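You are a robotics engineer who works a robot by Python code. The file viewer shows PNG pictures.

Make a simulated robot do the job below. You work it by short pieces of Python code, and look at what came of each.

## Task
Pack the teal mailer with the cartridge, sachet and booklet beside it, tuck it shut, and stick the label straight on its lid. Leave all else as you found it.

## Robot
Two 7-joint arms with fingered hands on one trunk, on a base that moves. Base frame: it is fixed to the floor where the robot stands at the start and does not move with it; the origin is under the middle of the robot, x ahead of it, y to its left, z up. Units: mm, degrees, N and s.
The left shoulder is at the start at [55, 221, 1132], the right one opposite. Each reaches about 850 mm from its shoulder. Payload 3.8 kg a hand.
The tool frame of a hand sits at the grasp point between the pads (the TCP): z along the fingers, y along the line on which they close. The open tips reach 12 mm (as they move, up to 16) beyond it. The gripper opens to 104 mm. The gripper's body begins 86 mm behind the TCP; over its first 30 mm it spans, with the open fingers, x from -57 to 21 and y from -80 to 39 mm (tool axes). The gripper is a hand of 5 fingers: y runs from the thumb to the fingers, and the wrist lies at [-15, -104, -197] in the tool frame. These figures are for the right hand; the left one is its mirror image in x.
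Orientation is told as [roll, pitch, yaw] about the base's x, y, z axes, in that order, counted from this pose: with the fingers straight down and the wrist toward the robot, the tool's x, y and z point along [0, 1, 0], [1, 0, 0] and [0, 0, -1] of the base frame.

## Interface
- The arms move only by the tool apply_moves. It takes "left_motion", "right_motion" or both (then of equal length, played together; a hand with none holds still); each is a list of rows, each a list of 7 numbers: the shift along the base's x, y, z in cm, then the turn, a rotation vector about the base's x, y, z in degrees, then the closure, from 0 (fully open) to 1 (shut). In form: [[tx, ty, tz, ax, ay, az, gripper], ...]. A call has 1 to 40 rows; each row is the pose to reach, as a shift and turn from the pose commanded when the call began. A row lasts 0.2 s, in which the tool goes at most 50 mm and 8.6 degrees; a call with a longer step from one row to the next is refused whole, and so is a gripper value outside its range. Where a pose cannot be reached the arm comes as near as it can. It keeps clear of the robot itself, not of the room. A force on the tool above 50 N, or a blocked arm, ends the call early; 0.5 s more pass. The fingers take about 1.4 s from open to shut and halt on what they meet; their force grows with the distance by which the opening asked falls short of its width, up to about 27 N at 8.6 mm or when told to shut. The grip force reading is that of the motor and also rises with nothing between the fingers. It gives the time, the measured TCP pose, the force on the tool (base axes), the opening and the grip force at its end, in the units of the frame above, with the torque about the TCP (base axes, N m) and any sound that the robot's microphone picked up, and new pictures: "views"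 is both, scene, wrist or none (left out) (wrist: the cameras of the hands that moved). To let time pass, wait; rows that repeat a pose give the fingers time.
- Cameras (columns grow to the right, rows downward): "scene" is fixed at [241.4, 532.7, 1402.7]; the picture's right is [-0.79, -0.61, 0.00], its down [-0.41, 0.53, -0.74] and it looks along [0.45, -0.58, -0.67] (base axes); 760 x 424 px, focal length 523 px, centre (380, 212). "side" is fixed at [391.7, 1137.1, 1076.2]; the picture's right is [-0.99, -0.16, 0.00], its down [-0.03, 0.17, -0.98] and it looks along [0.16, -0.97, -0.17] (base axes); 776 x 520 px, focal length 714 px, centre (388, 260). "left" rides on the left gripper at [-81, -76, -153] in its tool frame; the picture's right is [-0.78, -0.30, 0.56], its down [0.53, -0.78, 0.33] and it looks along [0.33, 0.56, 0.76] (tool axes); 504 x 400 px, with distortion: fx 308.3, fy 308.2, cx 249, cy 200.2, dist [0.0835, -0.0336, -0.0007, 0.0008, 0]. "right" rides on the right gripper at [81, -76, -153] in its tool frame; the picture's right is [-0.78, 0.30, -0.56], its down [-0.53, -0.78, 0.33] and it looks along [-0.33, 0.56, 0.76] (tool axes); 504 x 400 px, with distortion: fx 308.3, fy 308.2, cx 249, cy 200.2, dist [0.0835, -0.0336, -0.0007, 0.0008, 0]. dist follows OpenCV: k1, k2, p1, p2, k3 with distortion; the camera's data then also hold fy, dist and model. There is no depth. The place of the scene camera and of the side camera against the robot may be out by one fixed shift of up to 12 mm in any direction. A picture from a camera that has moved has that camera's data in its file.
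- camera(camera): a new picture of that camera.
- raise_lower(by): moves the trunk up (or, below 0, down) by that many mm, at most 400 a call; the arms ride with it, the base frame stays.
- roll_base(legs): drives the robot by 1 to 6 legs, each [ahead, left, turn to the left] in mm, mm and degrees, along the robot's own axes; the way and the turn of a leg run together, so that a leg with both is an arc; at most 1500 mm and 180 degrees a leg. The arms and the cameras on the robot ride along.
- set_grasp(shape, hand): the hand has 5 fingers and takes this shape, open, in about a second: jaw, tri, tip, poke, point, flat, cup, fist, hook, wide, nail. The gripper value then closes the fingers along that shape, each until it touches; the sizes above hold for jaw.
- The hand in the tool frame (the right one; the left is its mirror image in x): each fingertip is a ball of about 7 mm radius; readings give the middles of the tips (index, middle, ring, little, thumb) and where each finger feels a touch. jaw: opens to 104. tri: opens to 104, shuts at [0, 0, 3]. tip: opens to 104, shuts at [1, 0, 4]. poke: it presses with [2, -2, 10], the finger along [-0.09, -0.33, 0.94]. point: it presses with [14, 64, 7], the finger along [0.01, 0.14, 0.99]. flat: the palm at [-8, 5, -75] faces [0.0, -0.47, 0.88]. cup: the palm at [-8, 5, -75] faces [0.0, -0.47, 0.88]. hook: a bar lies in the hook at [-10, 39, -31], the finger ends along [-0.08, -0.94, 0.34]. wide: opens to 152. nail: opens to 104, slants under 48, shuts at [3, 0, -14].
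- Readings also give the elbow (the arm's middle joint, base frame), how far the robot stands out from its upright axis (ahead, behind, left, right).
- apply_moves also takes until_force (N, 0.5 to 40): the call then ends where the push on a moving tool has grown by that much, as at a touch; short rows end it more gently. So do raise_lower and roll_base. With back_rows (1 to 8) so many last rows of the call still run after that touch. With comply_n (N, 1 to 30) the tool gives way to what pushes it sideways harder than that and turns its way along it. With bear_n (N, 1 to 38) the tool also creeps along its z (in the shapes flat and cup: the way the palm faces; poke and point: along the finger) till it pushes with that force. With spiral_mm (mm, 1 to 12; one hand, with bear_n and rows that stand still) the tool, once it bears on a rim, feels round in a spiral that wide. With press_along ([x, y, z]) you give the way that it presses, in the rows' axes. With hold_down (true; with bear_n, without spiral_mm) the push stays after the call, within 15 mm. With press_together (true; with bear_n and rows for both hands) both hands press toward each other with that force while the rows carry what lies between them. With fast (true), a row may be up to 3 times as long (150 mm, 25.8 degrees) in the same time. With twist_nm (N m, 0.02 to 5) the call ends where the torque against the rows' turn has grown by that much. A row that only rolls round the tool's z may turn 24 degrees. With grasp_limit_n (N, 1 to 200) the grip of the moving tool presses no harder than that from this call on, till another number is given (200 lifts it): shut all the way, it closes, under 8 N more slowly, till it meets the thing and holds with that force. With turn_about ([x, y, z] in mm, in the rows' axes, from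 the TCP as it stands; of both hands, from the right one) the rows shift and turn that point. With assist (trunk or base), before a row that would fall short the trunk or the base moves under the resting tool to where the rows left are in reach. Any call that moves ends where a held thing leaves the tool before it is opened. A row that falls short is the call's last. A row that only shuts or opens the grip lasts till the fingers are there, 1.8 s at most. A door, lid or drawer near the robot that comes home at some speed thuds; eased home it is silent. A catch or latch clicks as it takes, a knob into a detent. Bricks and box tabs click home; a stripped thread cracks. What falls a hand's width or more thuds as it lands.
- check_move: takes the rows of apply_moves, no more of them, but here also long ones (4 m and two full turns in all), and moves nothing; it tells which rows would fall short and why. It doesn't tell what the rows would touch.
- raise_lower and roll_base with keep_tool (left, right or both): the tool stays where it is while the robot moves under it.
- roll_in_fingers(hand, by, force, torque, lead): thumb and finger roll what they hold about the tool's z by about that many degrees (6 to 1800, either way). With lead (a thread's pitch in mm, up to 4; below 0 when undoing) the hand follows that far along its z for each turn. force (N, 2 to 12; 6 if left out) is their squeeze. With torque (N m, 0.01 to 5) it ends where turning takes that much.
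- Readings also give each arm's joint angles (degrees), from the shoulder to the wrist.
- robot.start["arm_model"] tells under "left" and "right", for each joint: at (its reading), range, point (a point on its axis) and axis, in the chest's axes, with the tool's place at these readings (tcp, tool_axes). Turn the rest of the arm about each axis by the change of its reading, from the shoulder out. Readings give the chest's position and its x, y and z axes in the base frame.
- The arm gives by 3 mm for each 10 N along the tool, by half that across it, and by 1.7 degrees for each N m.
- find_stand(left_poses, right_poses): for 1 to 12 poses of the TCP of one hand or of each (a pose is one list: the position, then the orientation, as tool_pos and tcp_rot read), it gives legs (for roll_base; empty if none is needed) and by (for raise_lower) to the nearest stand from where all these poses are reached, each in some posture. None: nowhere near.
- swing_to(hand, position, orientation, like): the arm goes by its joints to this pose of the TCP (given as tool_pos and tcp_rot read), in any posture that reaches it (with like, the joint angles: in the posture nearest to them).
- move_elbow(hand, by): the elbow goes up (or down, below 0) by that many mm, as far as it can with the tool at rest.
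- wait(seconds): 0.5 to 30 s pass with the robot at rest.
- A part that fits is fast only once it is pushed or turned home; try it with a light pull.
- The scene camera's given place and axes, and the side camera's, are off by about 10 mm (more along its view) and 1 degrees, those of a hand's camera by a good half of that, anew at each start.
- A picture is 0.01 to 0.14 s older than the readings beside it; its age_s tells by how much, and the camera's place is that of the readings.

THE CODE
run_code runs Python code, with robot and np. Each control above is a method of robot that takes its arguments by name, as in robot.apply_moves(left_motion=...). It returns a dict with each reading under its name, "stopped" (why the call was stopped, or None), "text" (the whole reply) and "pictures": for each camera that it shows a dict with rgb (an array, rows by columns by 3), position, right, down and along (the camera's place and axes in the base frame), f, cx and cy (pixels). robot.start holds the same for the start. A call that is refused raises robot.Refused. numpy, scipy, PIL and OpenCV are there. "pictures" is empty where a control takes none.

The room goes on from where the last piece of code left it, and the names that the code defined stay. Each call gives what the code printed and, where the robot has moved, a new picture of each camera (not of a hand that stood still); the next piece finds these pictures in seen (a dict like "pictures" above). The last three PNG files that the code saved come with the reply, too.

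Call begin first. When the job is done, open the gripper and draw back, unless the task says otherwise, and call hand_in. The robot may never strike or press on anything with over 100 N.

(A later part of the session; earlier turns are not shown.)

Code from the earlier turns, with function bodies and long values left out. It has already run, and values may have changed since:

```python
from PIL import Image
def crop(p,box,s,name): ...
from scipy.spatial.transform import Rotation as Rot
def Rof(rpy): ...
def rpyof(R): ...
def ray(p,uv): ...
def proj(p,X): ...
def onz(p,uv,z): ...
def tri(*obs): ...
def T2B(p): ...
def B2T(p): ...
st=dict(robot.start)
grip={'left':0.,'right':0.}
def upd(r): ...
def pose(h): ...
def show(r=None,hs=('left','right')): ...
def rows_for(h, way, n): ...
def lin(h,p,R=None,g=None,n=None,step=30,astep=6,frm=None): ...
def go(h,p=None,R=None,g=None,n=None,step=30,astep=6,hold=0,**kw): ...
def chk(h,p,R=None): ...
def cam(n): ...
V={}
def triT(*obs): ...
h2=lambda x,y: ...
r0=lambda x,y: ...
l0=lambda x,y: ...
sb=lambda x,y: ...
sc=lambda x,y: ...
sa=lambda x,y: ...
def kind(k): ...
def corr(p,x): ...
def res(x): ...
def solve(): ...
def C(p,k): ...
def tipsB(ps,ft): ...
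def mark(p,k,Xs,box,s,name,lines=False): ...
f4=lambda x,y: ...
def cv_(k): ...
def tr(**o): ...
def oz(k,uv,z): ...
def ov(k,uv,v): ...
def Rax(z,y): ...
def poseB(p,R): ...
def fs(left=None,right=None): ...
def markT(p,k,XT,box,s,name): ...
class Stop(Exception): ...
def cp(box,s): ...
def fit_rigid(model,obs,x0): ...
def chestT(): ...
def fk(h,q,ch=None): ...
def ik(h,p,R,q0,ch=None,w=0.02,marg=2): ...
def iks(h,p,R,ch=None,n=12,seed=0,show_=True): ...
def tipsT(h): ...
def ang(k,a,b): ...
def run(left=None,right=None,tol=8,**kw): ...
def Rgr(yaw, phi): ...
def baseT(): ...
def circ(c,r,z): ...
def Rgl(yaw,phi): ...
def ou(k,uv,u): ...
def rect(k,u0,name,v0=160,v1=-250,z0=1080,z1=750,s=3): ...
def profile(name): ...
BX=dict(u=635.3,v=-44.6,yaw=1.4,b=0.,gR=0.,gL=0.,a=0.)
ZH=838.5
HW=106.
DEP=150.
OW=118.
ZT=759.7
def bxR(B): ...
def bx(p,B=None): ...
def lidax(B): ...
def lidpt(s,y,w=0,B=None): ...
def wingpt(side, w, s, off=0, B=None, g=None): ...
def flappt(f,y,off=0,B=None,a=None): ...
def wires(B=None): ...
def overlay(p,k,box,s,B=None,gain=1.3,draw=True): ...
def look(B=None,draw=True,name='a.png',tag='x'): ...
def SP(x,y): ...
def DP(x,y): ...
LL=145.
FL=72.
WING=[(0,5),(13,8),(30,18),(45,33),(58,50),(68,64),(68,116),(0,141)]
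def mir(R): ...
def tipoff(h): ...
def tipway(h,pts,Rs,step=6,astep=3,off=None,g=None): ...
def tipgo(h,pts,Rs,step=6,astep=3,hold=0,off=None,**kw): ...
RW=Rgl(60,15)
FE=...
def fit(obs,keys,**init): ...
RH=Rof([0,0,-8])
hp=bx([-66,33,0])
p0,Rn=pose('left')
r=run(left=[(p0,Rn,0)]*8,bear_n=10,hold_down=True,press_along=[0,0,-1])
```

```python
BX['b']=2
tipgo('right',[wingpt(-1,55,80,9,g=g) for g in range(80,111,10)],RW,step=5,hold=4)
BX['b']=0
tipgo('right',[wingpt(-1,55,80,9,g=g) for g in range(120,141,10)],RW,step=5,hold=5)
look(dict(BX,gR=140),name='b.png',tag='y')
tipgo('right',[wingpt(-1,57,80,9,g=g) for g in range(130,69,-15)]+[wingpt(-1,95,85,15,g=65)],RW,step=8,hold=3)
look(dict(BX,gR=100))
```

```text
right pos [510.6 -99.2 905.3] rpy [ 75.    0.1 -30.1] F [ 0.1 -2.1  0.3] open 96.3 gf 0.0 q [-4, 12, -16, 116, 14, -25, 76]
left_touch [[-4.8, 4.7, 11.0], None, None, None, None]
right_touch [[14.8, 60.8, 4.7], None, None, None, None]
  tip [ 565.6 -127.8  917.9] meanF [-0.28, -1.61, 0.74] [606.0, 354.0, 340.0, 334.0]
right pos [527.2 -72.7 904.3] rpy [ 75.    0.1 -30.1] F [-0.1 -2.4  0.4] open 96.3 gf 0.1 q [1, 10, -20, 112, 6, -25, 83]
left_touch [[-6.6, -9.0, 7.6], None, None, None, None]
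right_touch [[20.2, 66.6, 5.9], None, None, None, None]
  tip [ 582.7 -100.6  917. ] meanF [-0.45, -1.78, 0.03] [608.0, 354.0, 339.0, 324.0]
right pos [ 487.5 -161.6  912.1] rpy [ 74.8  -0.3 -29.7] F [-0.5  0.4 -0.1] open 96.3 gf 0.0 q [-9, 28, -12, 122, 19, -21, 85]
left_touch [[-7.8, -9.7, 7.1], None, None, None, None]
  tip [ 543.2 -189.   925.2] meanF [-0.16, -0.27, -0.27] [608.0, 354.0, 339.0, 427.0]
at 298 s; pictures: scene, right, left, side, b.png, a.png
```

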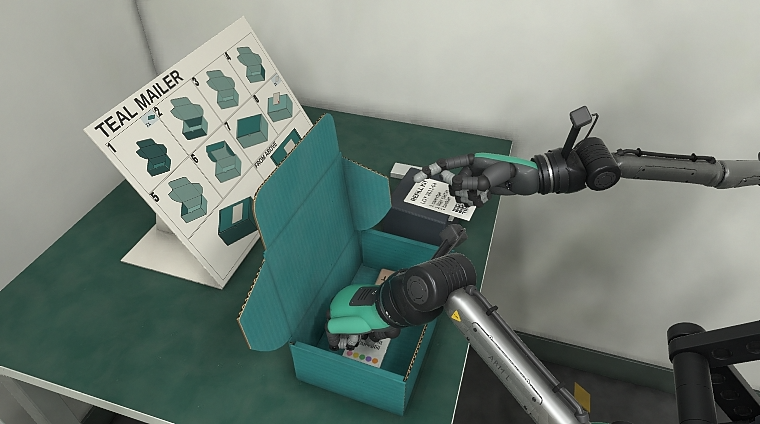

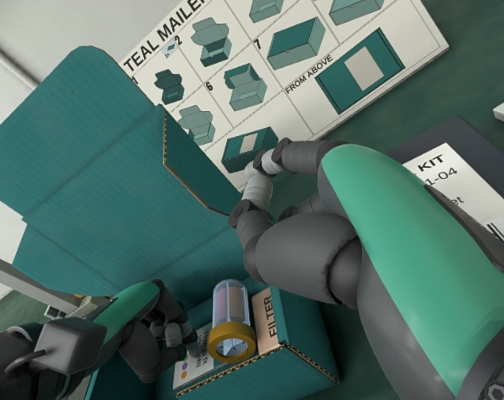

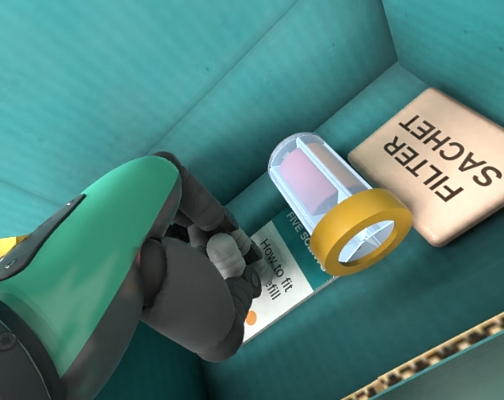

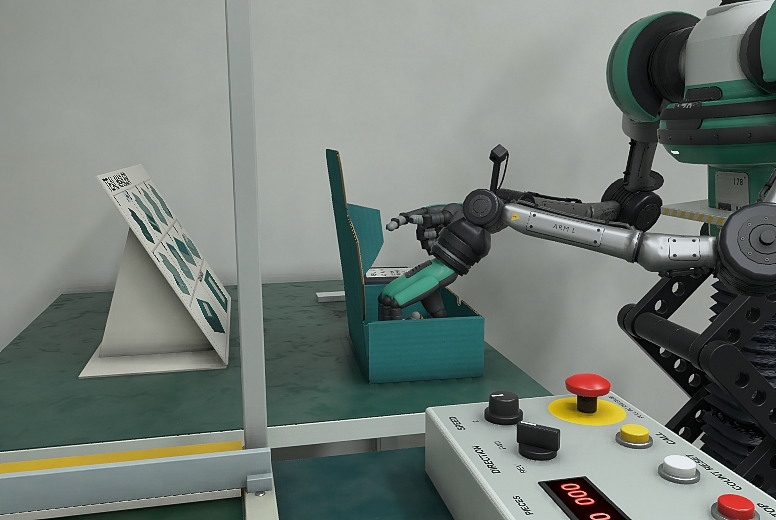

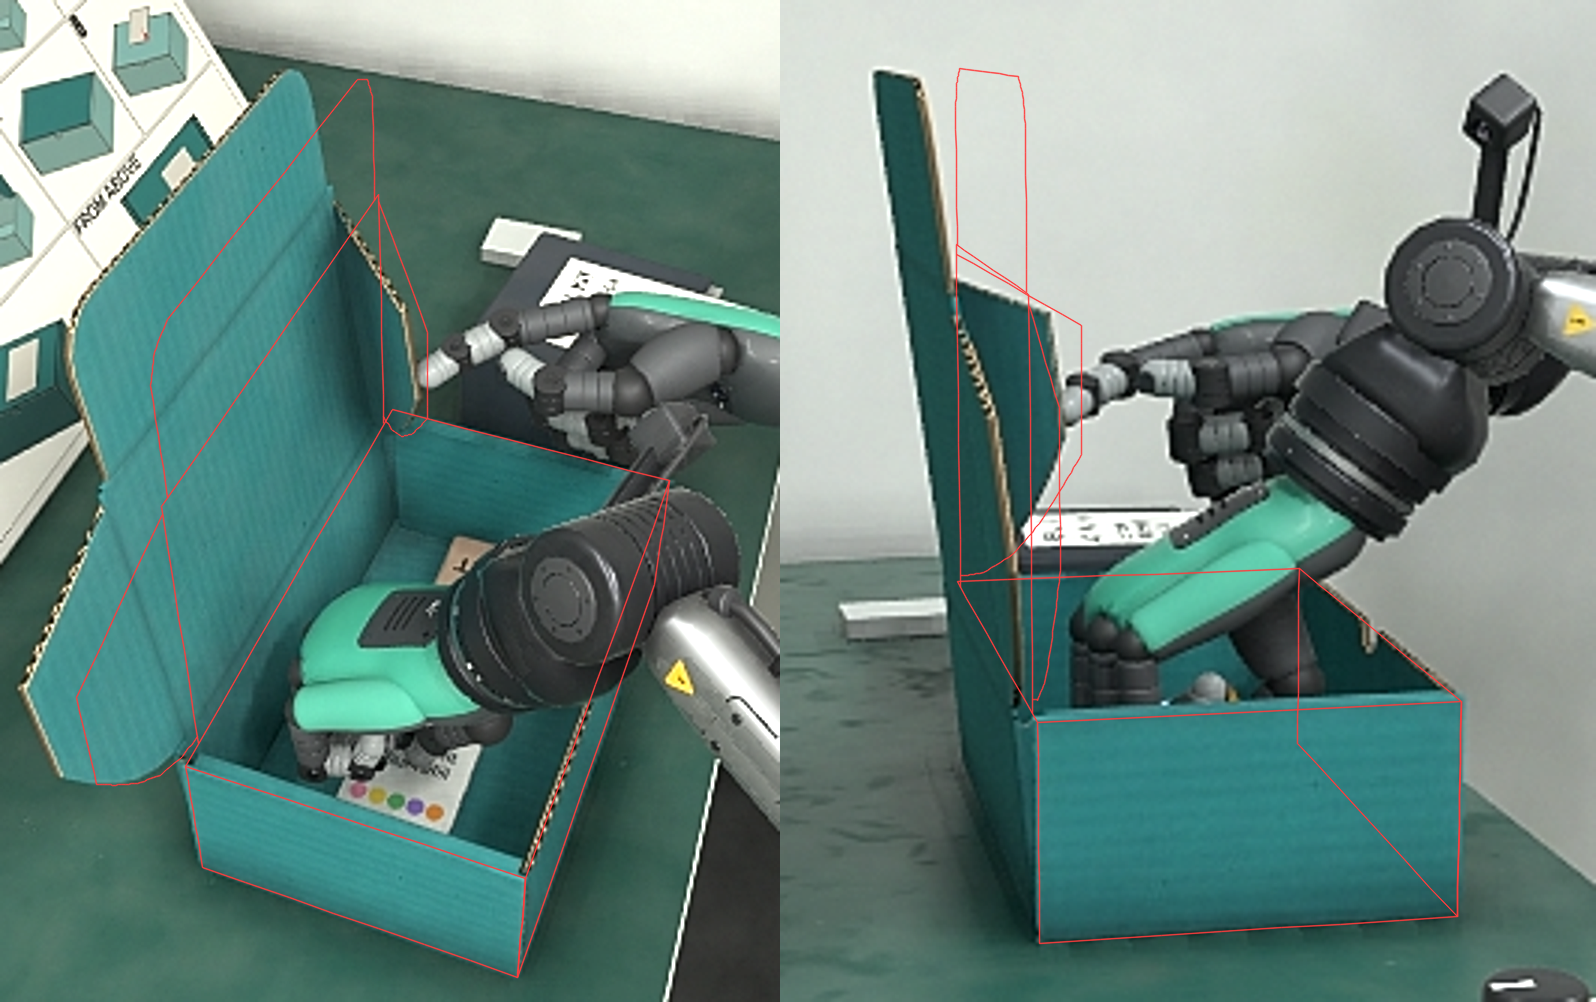

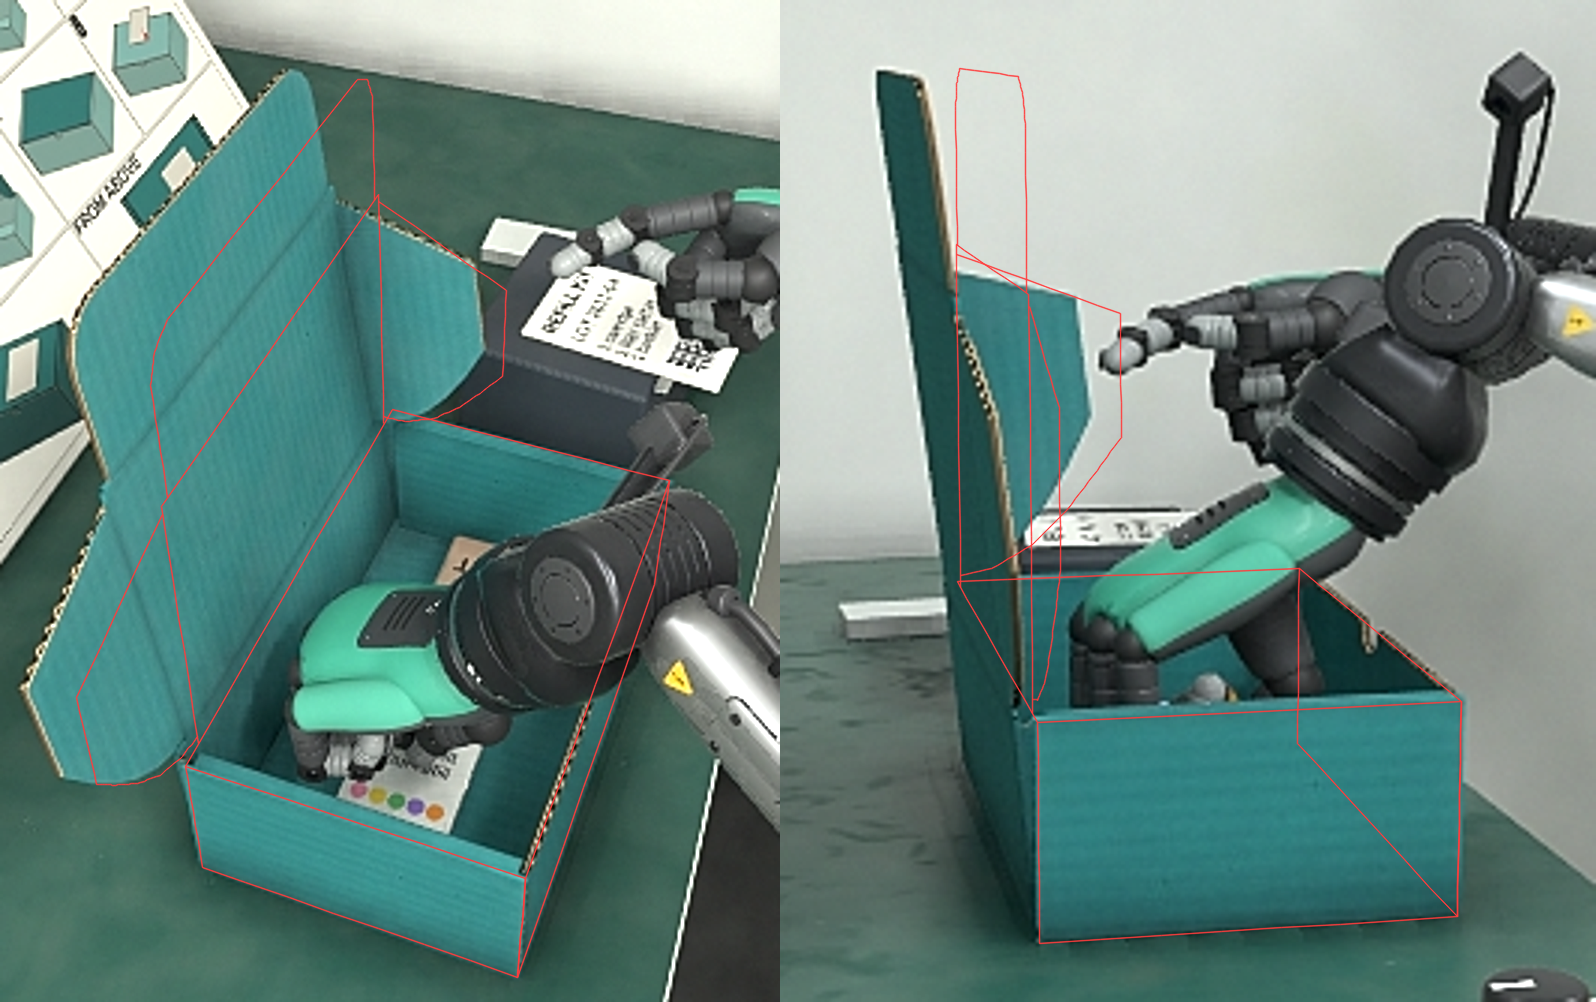

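```python
BX['hx']=0.
def lidpt(s,y,w=0,B=None):
    B=B or BX; e,n=lidax(B); return bx(np.array([B['hx'],y,ZH])+s*e+w*n,B)
FE['hL']=lambda B:lidpt(0,112,0,B)
BX['u']-=1.5
V['Rx']=seen['right']
fit([('Sy','wRt',SP(402,303)),('Sy','wLt',SP(20,685)),('Sy','wLl',SP(61,778)),('Sy','cR',SP(331,187)),('Sy','cL',SP(101,487)),('Dy','wRt',DP(1051,313)),('Dy','wRl',DP(1064,428)),('Dy','wLt',DP(995,412)),('Dy','cL',DP(953,292)),('Dy','hL',DP(1020,715)),('Dy','fL',DP(918,80)),('Dy','fR',DP(874,74))],['hx','b','gR','gL','a'],gR=125)
fit([('Sx','wRt',SP(473,261)),('Sx','wRl',SP(485,348)),('Sx','wLt',SP(21,685)),('Sx','wLl',SP(62,778)),('Sx','cR',SP(331,187)),('Sx','cL',SP(102,487)),('Dx','wRt',DP(1075,297)),('Dx','wRl',DP(1092,410)),('Dx','wLt',DP(996,412)),('Dx','cL',DP(954,292)),('Dx','hL',DP(1020,715)),('Dx','fL',DP(920,80)),('Dx','fR',DP(877,74)),('Rx','wRt',(164,164)),('Rx','wRl',(208,207))],['hx','b','gR','gL','a'],gR=95)
print(st['left_fingertips'])
```

```text
{'u': 625.3, 'v': -33.0, 'yaw': -1.6, 'b': -7.8, 'gR': 130.4, 'gL': -0.7, 'a': -0.3, 'hx': 6.6} res [1.2 1.5 1.6 1.4 0.9 2.2 1.9 1.  1.7 0.6 5.7 3.8]
{'u': 625.3, 'v': -33.0, 'yaw': -1.6, 'b': -6.5, 'gR': 94.0, 'gL': -1.8, 'a': -3.2, 'hx': 6.8} res [0.3 0.8 1.7 1.6 0.6 2.9 0.6 2.2 0.5 2.7 0.7 5.6 3.8 3.7 1.8]
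[[-3.8, -9.6, -2.0], [10.1, -3.8, -47.3], [25.6, -7.3, -55.0], [36.6, -7.7, -62.2], [-6.5, -3.4, -41.1]]
at 298 s; pictures: none, as the robot has not moved
```

```python
V['Lx']=cam('left'); V['Rx']=cam('right')
def tobox(p,B=None):
    B=B or BX; return ((np.array(p)-[B['u'],B['v'],0])@bxR(B)).round(1)
print('sachet L',[tobox(oz('Lx',uv,775)) for uv in [(430,88),(437,245),(352,152)]],'floor corner',tobox(oz('Lx',(398,62),763.5)))
print('sachet S',[tobox(oz('S'+'16' if False else 'Sx',SP(*uv),775)) for uv in [(452,537)]],'floor corner',tobox(oz('Sx',SP(400,527),763.5)))
Image.fromarray(np.hstack([overlay(V['Rx'],'right',(0,0,504,400),1.8),overlay(V['Lx'],'left',(0,0,504,400),1.8,gain=1)])).save('b.png')
```

```text
sachet L [array([ -44.2, -100.8,  775. ]), array([-112.9,  -48.9,  775. ]), array([-45.5, -50.6, 775. ])] floor corner [  -6.2 -107.5  763.5]
sachet S [array([-40.5, -98.5, 775. ])] floor corner [  -7.7 -105.4  763.5]
at 298 s; pictures: b.png
```

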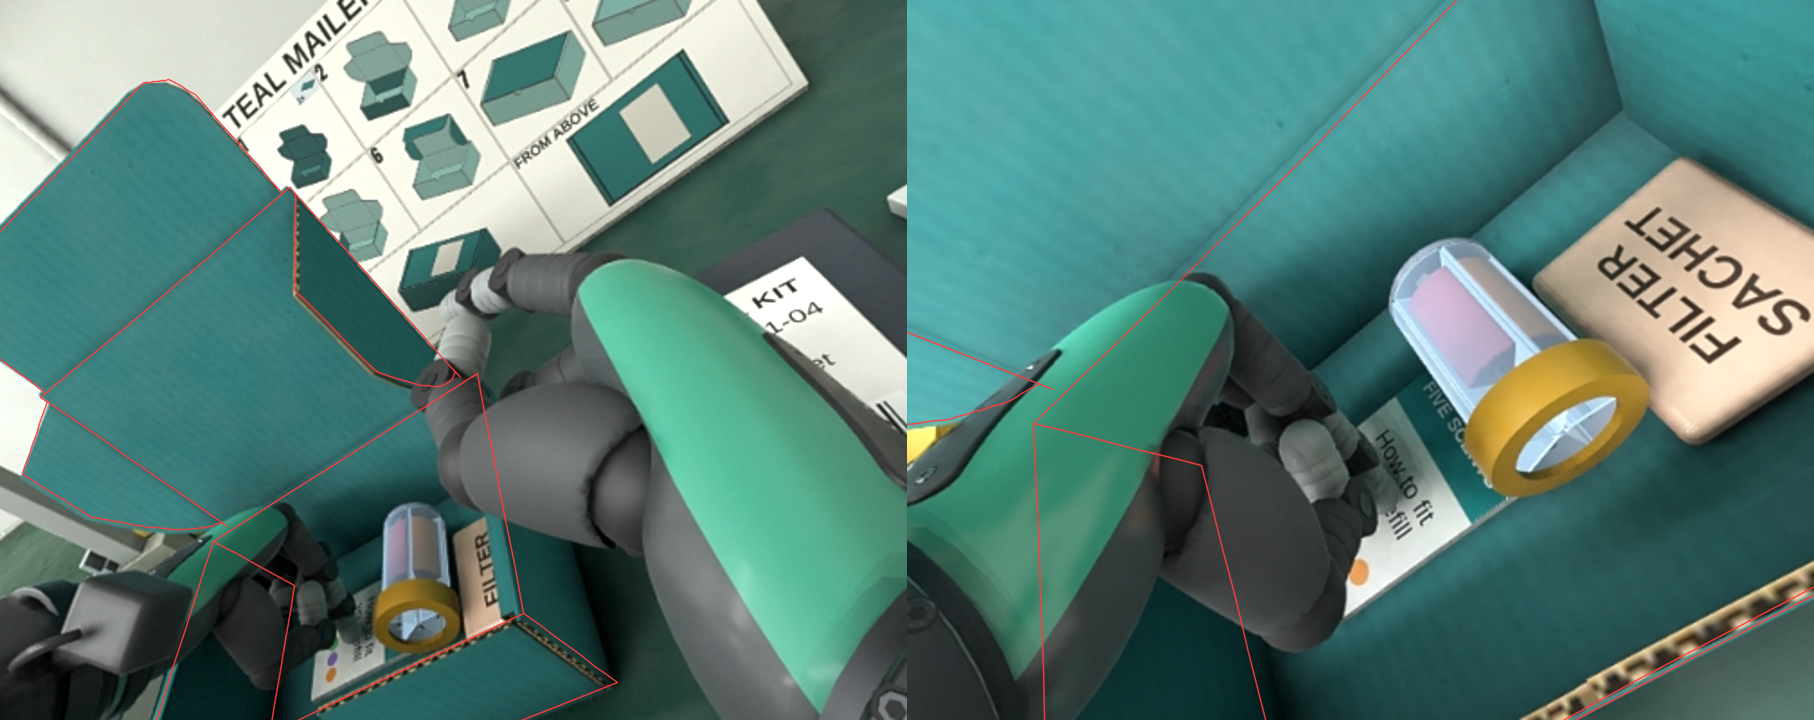

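```python
from scipy.spatial import cKDTree
from matplotlib.path import Path as MPath
```

```text
Traceback (most recent call last):
  File "code65", line 3, in <module>
    from matplotlib.path import Path as MPath
ModuleNotFoundError: No module named 'matplotlib'
at 298 s; pictures: none, as the robot has not moved
```

```python
from scipy.spatial import cKDTree
def caps(pts,rs,name):
    out=[]
    for (a,b),(ra,rb) in zip(zip(pts[:-1],pts[1:]),zip(rs[:-1],rs[1:])):
        a=np.array(a,float);b=np.array(b,float);n=max(2,int(np.linalg.norm(b-a)/5)+1)
        out+=[(a+(b-a)*t,ra+(rb-ra)*t,name) for t in np.linspace(0,1,n)]
    return out
MCP=[(12,29,-79),(-9,32,-83),(-28,29,-80),(-46,20,-77)]
def handmodel(h,shape,opening=104):
    S_=[]
    for x in (10,-8,-25,-42): S_+=caps([(x*.7-5,-55,-120),(x,20,-87)],[16,13],'palm')
    S_+=caps([(-15,-62,-135),(-15,-85,-165)],[38,36],'cuff')+[(np.array([-15,-104,-197.]),48,'wrist')]+caps([(20,-70,-148),(81,-76,-153)],[8,8],'stalk')+[(np.array([81,-76,-153.]),22,'cam')]
    tuck=[[(-9,34,-30),(-9,4,-30),(-9.5,-6,-50)],[(-27,29,-29),(-26,-1,-32),(-25.5,-9,-55)],[(-43,16,-39),(-40,-5,-40),(-38,-10,-60)]]
    o=opening/2+7; k=opening/104
    def fing(x): return [(x,34+28*k,-33-7*k),(x,15+48*k,-11-2*k),(x,o,3.5)]
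    th=[(5,-28,-92),(2,-22-21*k,-52),(0,-12-42*k,-18),(0,-o,2.5)]
    if shape=='point': Fs=[[(13,55,-42),(13.5,61,-19),(13.6,63,0)]]+tuck; th=[(5,-28,-92),(14,-8,-60),(17,16,-40),(17.5,33,-27)]
    if shape=='poke': Fs=[[(7,28,-35),(4,13,-11),(2,6,4)]]+tuck; th=[(5,-28,-92),(8,-37,-53),(10,-14,-30),(10,1,-38)]
    if shape=='tri': Fs=[fing(8.5),fing(-9)]+tuck[1:]
    if shape=='tip': Fs=[fing(2)]+tuck
    if shape=='jaw': Fs=[fing(6.5),fing(-11),fing(-28),[(-45,25+15*k,-42),(-44,15+35*k,-28),(-43,o,-16)]]
    for i,(m,f) in enumerate(zip(MCP,Fs)):
        S_+=caps([m,f[0],f[1]],[10,9,8],'f%d'%i)+caps([f[1],f[2]],[7.5,7],'t%d'%i)
    S_+=caps(th[:3],[15,12,9],'th')+caps(th[2:],[8,7.5],'t4')
    P_=np.array([s[0] for s in S_]);
    if h=='left': P_=P_*[-1,1,1]
    return P_,np.array([s[1] for s in S_]),np.array([s[2] for s in S_])
def grid(a,b,d=4): return np.linspace(a,b,max(2,int(abs(b-a)/d)+1))
def scenepts(B=None):
    B=B or BX; O={}
    O['walls']=bx([[x,sd*y,z] for sd in(1,-1) for y in(108,118) for x in grid(-DEP,0) for z in grid(ZT,ZH)]+[[-DEP+1.5,y,z] for y in grid(-OW,OW) for z in grid(ZT,ZH)]+[[B['hx']*(z-ZT)/79,y,z] for y in grid(-OW,OW) for z in grid(ZT,ZH)],B)
    e,n=lidax(B); o=np.array([B['hx'],0,ZH])
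    O['lid']=bx([o+s*e+[0,y,0] for s in grid(0,LL) for y in grid(-HW,HW)],B)
    wl=np.array(WING[:6])
    for sd,k in((1,'gL'),(-1,'gR')):
        g=np.radians(B[k])
        O['wing'+k[1]]=bx([o+s*e+w*np.sin(g)*n+[0,sd*(HW+w*np.cos(g)),0] for w in grid(0,68) for s in grid(np.interp(w,wl[:,0],wl[:,1]),141-25*w/68)],B)
    a=np.radians(B['a'])
    O['flap']=bx([o+(LL+f*np.cos(a))*e+f*np.sin(a)*n+[0,y,0] for f in grid(0,FL) for y in grid(-101,101)],B)
    O['cart']=bx([[x,CY+24*np.cos(t),788+24*np.sin(t)] for x in grid(-106,-33) for t in grid(0,6.28,.17)],B)
    Rd=Rot.from_euler('z',-6.6,degrees=True).as_matrix()
    O['disp']=np.array([[x,y,835] for x in grid(-62,68) for y in grid(-61,61)])@Rd.T+[533,-270,0]
    return {k:cKDTree(v) for k,v in O.items()}
CY=-22
def clear(hm,p,R,sc,skip=(),tipok=()):
    X=hm[0]@R.T+p; best=(99,'','')
    for k,t in sc.items():
        if k in skip: continue
        d=t.query(X)[0]-hm[1]-1.5
        for tk,names_ in tipok:
            if tk==k: d=np.where(np.isin(hm[2],names_),99,d)
        i=d.argmin()
        if d[i]<best[0]: best=(round(float(d[i]),1),k,str(hm[2][i]))
    return best
def hh(hm1,p1,R1,hm2,p2,R2):
    X=hm1[0]@R1.T+p1;Y=hm2[0]@R2.T+p2
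    d=np.linalg.norm(X[:,None]-Y[None],axis=2)-hm1[1][:,None]-hm2[1][None]; i,j=np.unravel_index(d.argmin(),d.shape)
    return round(float(d[i,j]),1),str(hm1[2][i]),str(hm2[2][j])
sc=scenepts(); res_=[]
for h in('left','right'):
  for shape,off in(('point',[13.6,63,0]),('poke',[2,6,4])):
    hm=handmodel(h,shape); off=np.array(off)*([-1,1,1] if h=='left' else 1)
    for X in(-65,-80,-90):
      for yaw in range(-90,91,15):
        for roll in range(-30,31,15):
          for pitch in(-30,-15,0,10):
            R=Rof([roll,pitch,yaw]); c=min(clear(hm,bx([X,Y,784])-R@off,R,sc) for Y in(-80,-68))
            res_.append((c,h,shape,X,roll,pitch,yaw))
res_.sort(reverse=True)
for r_ in res_[:14]: print(r_)
```

```text
((6.9, 'cart', 't4'), 'left', 'point', -65, 30, 10, -60)
((6.2, 'walls', 'f0'), 'left', 'point', -65, 15, 10, -15)
((5.7, 'cart', 'f2'), 'left', 'point', -65, 15, 10, -30)
((5.3, 'cart', 'f1'), 'left', 'point', -65, 15, 10, -45)
((5.3, 'cart', 'f1'), 'left', 'point', -80, 15, 10, -45)
((4.6, 'cart', 'f1'), 'left', 'point', -65, 15, 10, -60)
((4.6, 'cart', 'f1'), 'left', 'point', -80, 15, 10, -60)
((4.6, 'cart', 'f1'), 'left', 'point', -90, 15, 10, -60)
((3.7, 'walls', 'f0'), 'left', 'point', -65, 30, 10, -45)
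((3.2, 'cart', 't4'), 'left', 'point', -90, 15, 10, -75)
((3.1, 'cart', 't4'), 'left', 'point', -65, 15, 10, -75)
((3.1, 'cart', 't4'), 'left', 'point', -80, 15, 10, -75)
((2.7, 'walls', 'th'), 'left', 'point', -80, 15, 10, -30)
((2.7, 'cart', 'f2'), 'left', 'poke', -65, 0, 0, -15)
at 298 s; pictures: none, as the robot has not moved
```

```python
go('right',pose('right')[0]+[-10,-90,20],step=20)
p0,Rn=pose('left')
r=run(left=[(p0,Rn,0)]*5+[(p0+[0,i*1.5,0],Rn,0) for i in range(1,8)],bear_n=3,press_along=[0,0,-1])
go('left',pose('left')[0]+[0,0,25],step=8)
go('left',pose('left')[0]+[-15,0,85],step=15)
upd(robot.set_grasp(shape='point',hand='left')); print(st['left_fingertips'])
look(); Image.fromarray(overlay(cam('left'),'left',(0,0,504,400),2,gain=1)).save('b.png')
```

```text
right pos [ 478.3 -253.   931.8] rpy [ 74.6  -0.3 -29.6] F [-0.3 -0.2 -0.1] open 96.3 gf 0.0 q [-18, 48, -1, 123, 32, -11, 91]
left_touch [[-7.3, -8.8, 5.7], None, None, None, None]
left pos [559.4  16.1 775.3] rpy [-0.1  0.1 -8. ] F [ 0.1 -1.1  2.4] open 0.0 gf 0.0 q [32, 14, -36, 88, 9, -68, 29]
left_touch [[-6.8, -7.3, 7.9], None, None, None, None]
left pos [560.   16.  797.7] rpy [ 0.   0.2 -8. ] F [0.  0.1 0.1] open 0.0 gf 0.0 q [33, 14, -36, 90, 10, -72, 29]
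left pos [546.   16.6 883.1] rpy [ 0.   0.1 -8. ] F [-0.1  1.1 -0.4] open 0.0 gf 0.0 q [36, 14, -33, 102, 12, -86, 28]
[[-14.3, 65.7, -1.1], [9.5, -8.9, -51.5], [24.8, -10.3, -58.3], [36.5, -10.5, -63.0], [-18.8, 33.3, -27.1]]
at 306 s; pictures: scene, right, left, side, a.png, b.png
```

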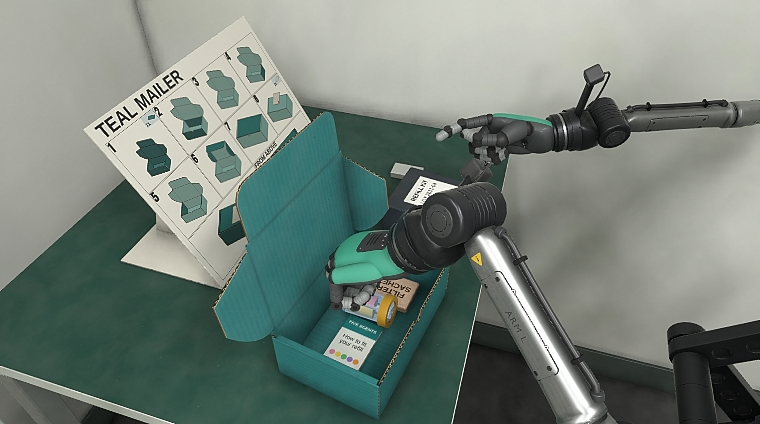

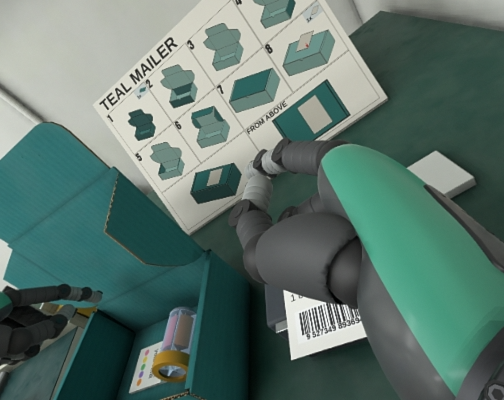

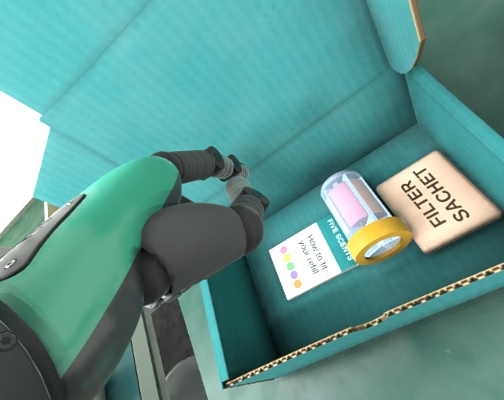

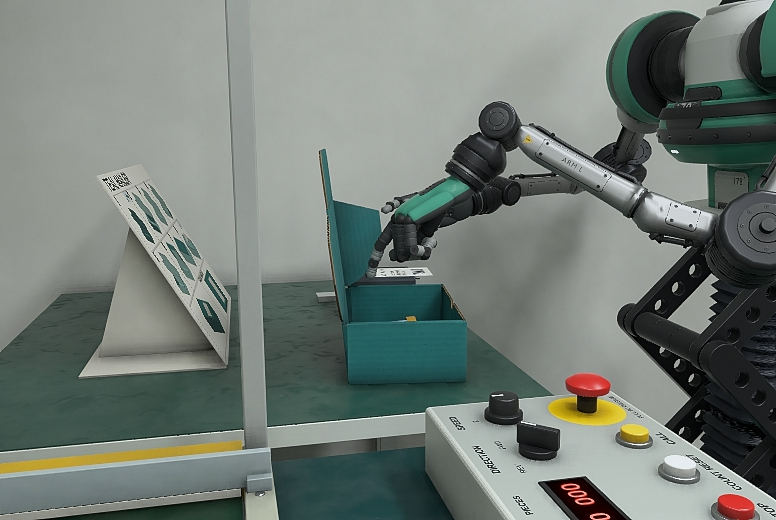

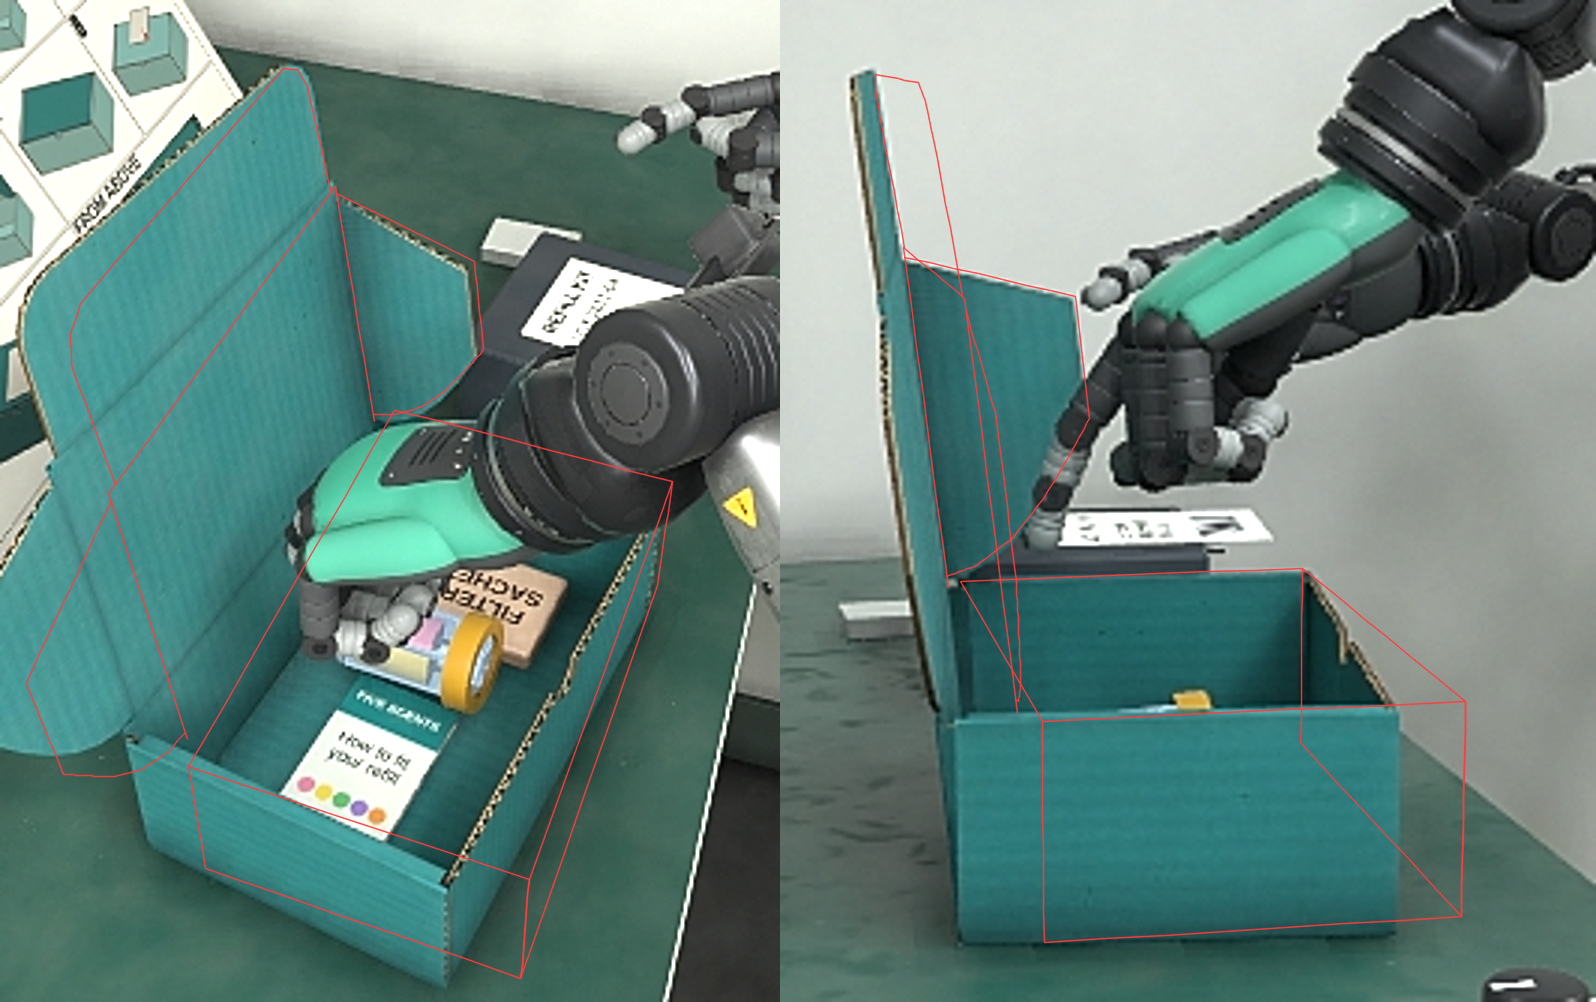

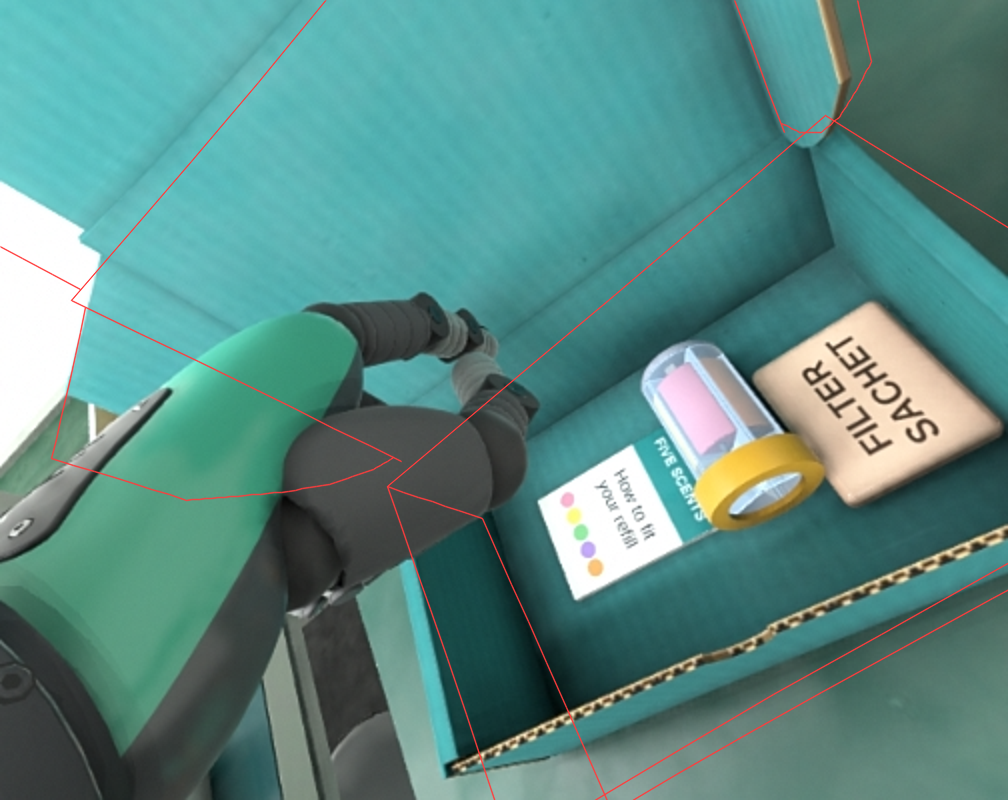

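```python
V['Lx']=cam('left');V['Rx']=cam('right')
fit([('Sx','FLt',SP(446,884)),('Sx','FLb',SP(444,988)),('Sx','BLt',SP(128,738)),('Sx','BLb',SP(148,838)),('Dx','FLt',DP(1397,711)),('Dx','FLb',DP(1396,934)),('Dx','BLb',DP(959,943)),('Dx','FRt',DP(1307,570)),('Sx','wRt',SP(466,267)),('Sx','cR',SP(331,187)),('Sx','cL',SP(48,464)),('Dx','wRt',DP(1077,297)),('Dx','wRl',DP(1090,410)),('Lx','FLt',h2(447,775)),('Lx','cL',h2(80,238)),('Lx','wRl',h2(849,78))],['u','v','yaw','b','gR','hx'])
print('sachet',[tobox(oz('Lx',h2(*uv),775)) for uv in [(875,301),(1008,430),(853,505),(752,372)]],'floor corner',tobox(oz('Lx',h2(833,246),763.5)))
print('booklet',[tobox(oz('Lx',h2(*uv),768.5)) for uv in [(538,493),(577,597)]],'cap',tobox(oz('Lx',h2(768,492),788)))
```

```text
{'u': 639.6, 'v': -34.9, 'yaw': -8.4, 'b': -7.4, 'gR': 93.9, 'gL': -1.8, 'a': -3.2, 'hx': 3.5} res [1.2 0.4 1.5 2.4 0.7 1.  0.6 1.  1.1 1.6 3.2 1.1 2.  0.7 2.  1. ]
sachet [array([ -44.7, -102. ,  775. ]), array([-113.2, -104.3,  775. ]), array([-114. ,  -49.4,  775. ]), array([-44.4, -47.7, 775. ])] floor corner [  -4.2 -107.2  763.5]
booklet [array([-38.2,  74.3, 768.5]), array([-95.8,  74.8, 768.5])] cap [-99.  -26.8 788. ]
at 306 s; pictures: none, as the robot has not moved
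```

```python
CY=-27
_sp=scenepts
def scenepts(B=None):
    O=_sp(B); B=B or BX
    O['cart']=cKDTree(bx([[x,CY+(24 if x<-86 else 20)*np.cos(t),787+(24 if x<-86 else 20)*np.sin(t)] for x in grid(-102,-30) for t in grid(0,6.28,.17)],B))
    return O
sc=scenepts(); res_=[]
for h in('left','right'):
    hm=handmodel(h,'tri',82)
    for Y in(-70,-76,-82):
      for yaw in(-20,-10,0,10,20):
        for roll in range(-35,36,5):
          for pitch in(-5,0,5):
            R=Rof([roll,pitch,yaw+BX['yaw']]); c=clear(hm,bx([-79,Y,778]),R,sc)
            res_.append((c,h,Y,roll,pitch,yaw))
res_.sort(reverse=True)
for r_ in res_[:8]: print(r_)
for r_ in [x for x in res_ if x[5]==0 and x[4]==0][:8]: print(r_)
```

```text
((3.7, 'cart', 'f2'), 'left', -70, 10, -5, 0)
((3.5, 'walls', 'f3'), 'right', -70, -25, -5, -10)
((2.9, 'cart', 'th'), 'right', -70, -30, -5, -10)
((2.8, 'walls', 'f3'), 'right', -70, -25, 0, -10)
((2.7, 'cart', 'f3'), 'left', -76, 5, -5, 0)
((2.7, 'cart', 'f2'), 'left', -76, 5, 0, 0)
((2.3, 'cart', 'f2'), 'left', -70, 5, 0, -10)
((2.3, 'cart', 'f0'), 'right', -76, -30, -5, 0)
((2.7, 'cart', 'f2'), 'left', -76, 5, 0, 0)
((1.9, 'cart', 'f3'), 'left', -82, 0, 0, 0)
((1.9, 'cart', 'f2'), 'left', -70, 10, 0, 0)
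((1.1, 'cart', 'f0'), 'right', -76, -30, 0, 0)
((0.3, 'cart', 'f0'), 'right', -70, -20, 0, 0)
((-0.7, 'walls', 'f3'), 'right', -76, -25, 0, 0)
((-0.7, 'cart', 'f2'), 'left', -76, 0, 0, 0)
((-0.9, 'walls', 'f0'), 'left', -82, 5, 0, 0)
at 306 s; pictures: none, as the robot has not moved
```

```python
def RB(rpy): return bxR(BX)@Rof(rpy)
hmL=handmodel('left','point');hmR=handmodel('right','point')
RL=RB([15,8,-45]);RR=RB([0,-10,65])
oL=np.array([-13.6,63,0]);oR=np.array([13.6,63,0])
tL=bx([-72,-82,784]);tR=bx([-120,-113,847])
for dy in(0,14): print(clear(hmL,bx([-72,-82+dy,784])-RL@oL,RL,sc))
print([clear(hmL,tL+[0,0,dz]+bx([-dx,dy,0])-bx([0,0,0])-RL@oL,RL,sc) for dx,dy,dz in[(0,0,20),(5,5,50),(15,15,80),(25,25,110)]])
print(clear(hmR,tR-RR@oR,RR,sc,tipok=[('walls',['t0'])]),hh(hmL,tL-RL@oL,RL,hmR,tR-RR@oR,RR),hh(hmL,tL+[-15,15,80]-RL@oL,RL,hmR,tR-RR@oR,RR))
iks('left',tL-RL@oL,RL,n=3);iks('right',tR-RR@oR,RR,n=3)
print(st['stands out'],B2T(st['right_elbow']))
```

```text
(7.0, 'cart', 'f1')
(4.0, 'cart', 'f1')
[(10.6, 'walls', 'f0'), (20.7, 'walls', 't0'), (39.2, 'wingR', 'f0'), (50.7, 'wingR', 'f0')]
(17.4, 'walls', 'f0') (23.6, 'f0', 't0') (40.5, 'f0', 'f0')
  q [29, -2, -28, 87, 10, -76, -29] elbow [175. 147. 927.] wrist [ 455.   -8. 1003.]
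  q [43, 15, -51, 87, -153, 70, 170] elbow [226. 225. 966.] wrist [ 455.   -8. 1003.]
  q [24, 45, -29, 106, 70, -56, -30] elbow [ 129. -466.  987.] wrist [ 418. -311. 1012.]
  q [43, 58, -55, 106, -100, 40, 155] elbow [ 155. -504. 1055.] wrist [ 419. -311. 1012.]
[619.0, 354.0, 347.0, 518.0] [ -13.3 -490.1  996.3]
at 306 s; pictures: none, as the robot has not moved
```

```python
tipgo('left',[bx([-90,-10,900])],RL,step=15,astep=5)
r=upd(robot.move_elbow(hand='right',by=-50)); show(r,['right'])
tipgo('right',[tR+[0,-40,60],tR+[0,0,12]],RR,step=15,astep=5)
print(st['right_fingertips'][0],st['left_fingertips'][0])
r=tipgo('right',[tR+[0,0,-8]],RR,step=3,until_force=2)
print(tobox(tipsT('right')[0]))
assert r['stopped']
p0,Rn=pose('right')
r=run(right=[(p0,Rn,0)]*6,bear_n=6,hold_down=True,press_along=[0,0,-1])
tipgo('left',[bx([-85,-68,860]),tL+[0,0,14]],RL,step=8,until_force=2)
r=tipgo('left',[tL+[0,0,-6]],RL,step=3,until_force=1.5)
print(tobox(tipsT('left')[0]))
look()
```

```text
left pos [519.9  29.3 912. ] rpy [ 15.4   7.8 -53.4] F [-0.8  0.5  0.7] open 95.9 gf 0.1 q [44, 24, -38, 105, 36, -87, -14]
  tip [546.1 -28.2 900.5] meanF  [573.0, 354.0, 396.0, 518.0]
right pos [ 478.4 -252.9  931.1] rpy [ 74.6  -0.2 -29.5] F [ 0.7 -0.5 -0.7] open 96.3 gf 0.1 q [-17, 32, 6, 123, 58, -22, 54]
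right pos [ 481.5 -186.1  847.6] rpy [  0.2 -10.4  56.6] F [ 0.9  0.7 -0.4] open 96.3 gf 0.1 q [27, 48, -32, 107, 72, -54, -28]
  tip [ 504.  -127.8  858.5] meanF  [574.0, 354.0, 396.0, 508.0]
[13.3, 62.0, 0.3] [-13.6, 62.8, -0.6]
STOPPED: stopped in row 7 (right hand): the force on the tool changed by as much as was asked; the commanded pose now lies on the row's line, as far along as the tool got
right pos [ 482.2 -188.   835.1] rpy [ -0.1 -10.1  56.6] F [-0.1  0.1  0.7] open 0.1 gf 0.2 q [26, 47, -32, 106, 72, -53, -29]
right_touch [[14.1, 62.1, 6.0], None, None, None, None]
  tip [ 504.5 -128.6  846.1] meanF  [574.0, 354.0, 396.0, 506.0]
[-119.9 -112.5  846.1]
right pos [ 480.9 -187.4  833.3] rpy [ -0.2 -10.7  56.6] F [-0.8 -1.4  5.9] open 0.1 gf 0.0 q [26, 47, -32, 106, 72, -52, -30]
right_touch [[13.6, 63.5, 4.2], None, None, None, None]
left pos [530.  -49.2 810.4] rpy [ 15.3   8.  -53.4] F [ 0.  -0.2  0.3] open 95.9 gf 0.0 q [42, 13, -48, 89, 25, -73, -11]
right_touch [[14.3, 61.6, 6.0], None, None, None, None]
  tip [ 556.2 -106.7  798.7] meanF  [583.0, 354.0, 341.0, 505.0]
STOPPED: stopped in row 7 (left hand): the force on the tool changed by as much as was asked; the commanded pose now lies on the row's line, as far along as the tool got
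left pos [528.5 -47.5 794.8] rpy [ 14.7   7.9 -53.4] F [0.5 0.5 0.3] open 0.0 gf 0.1 q [41, 13, -48, 87, 25, -71, -12]
left_touch [[-18.8, 69.3, 4.4], None, None, None, None]
right_touch [[12.8, 61.1, 5.5], None, None, None, None]
  tip [ 554.7 -105.1  783.3] meanF  [584.0, 354.0, 341.0, 505.0]
[-73.7 -81.8 783.3]
at 328 s; pictures: scene, right, left, side, a.png
```

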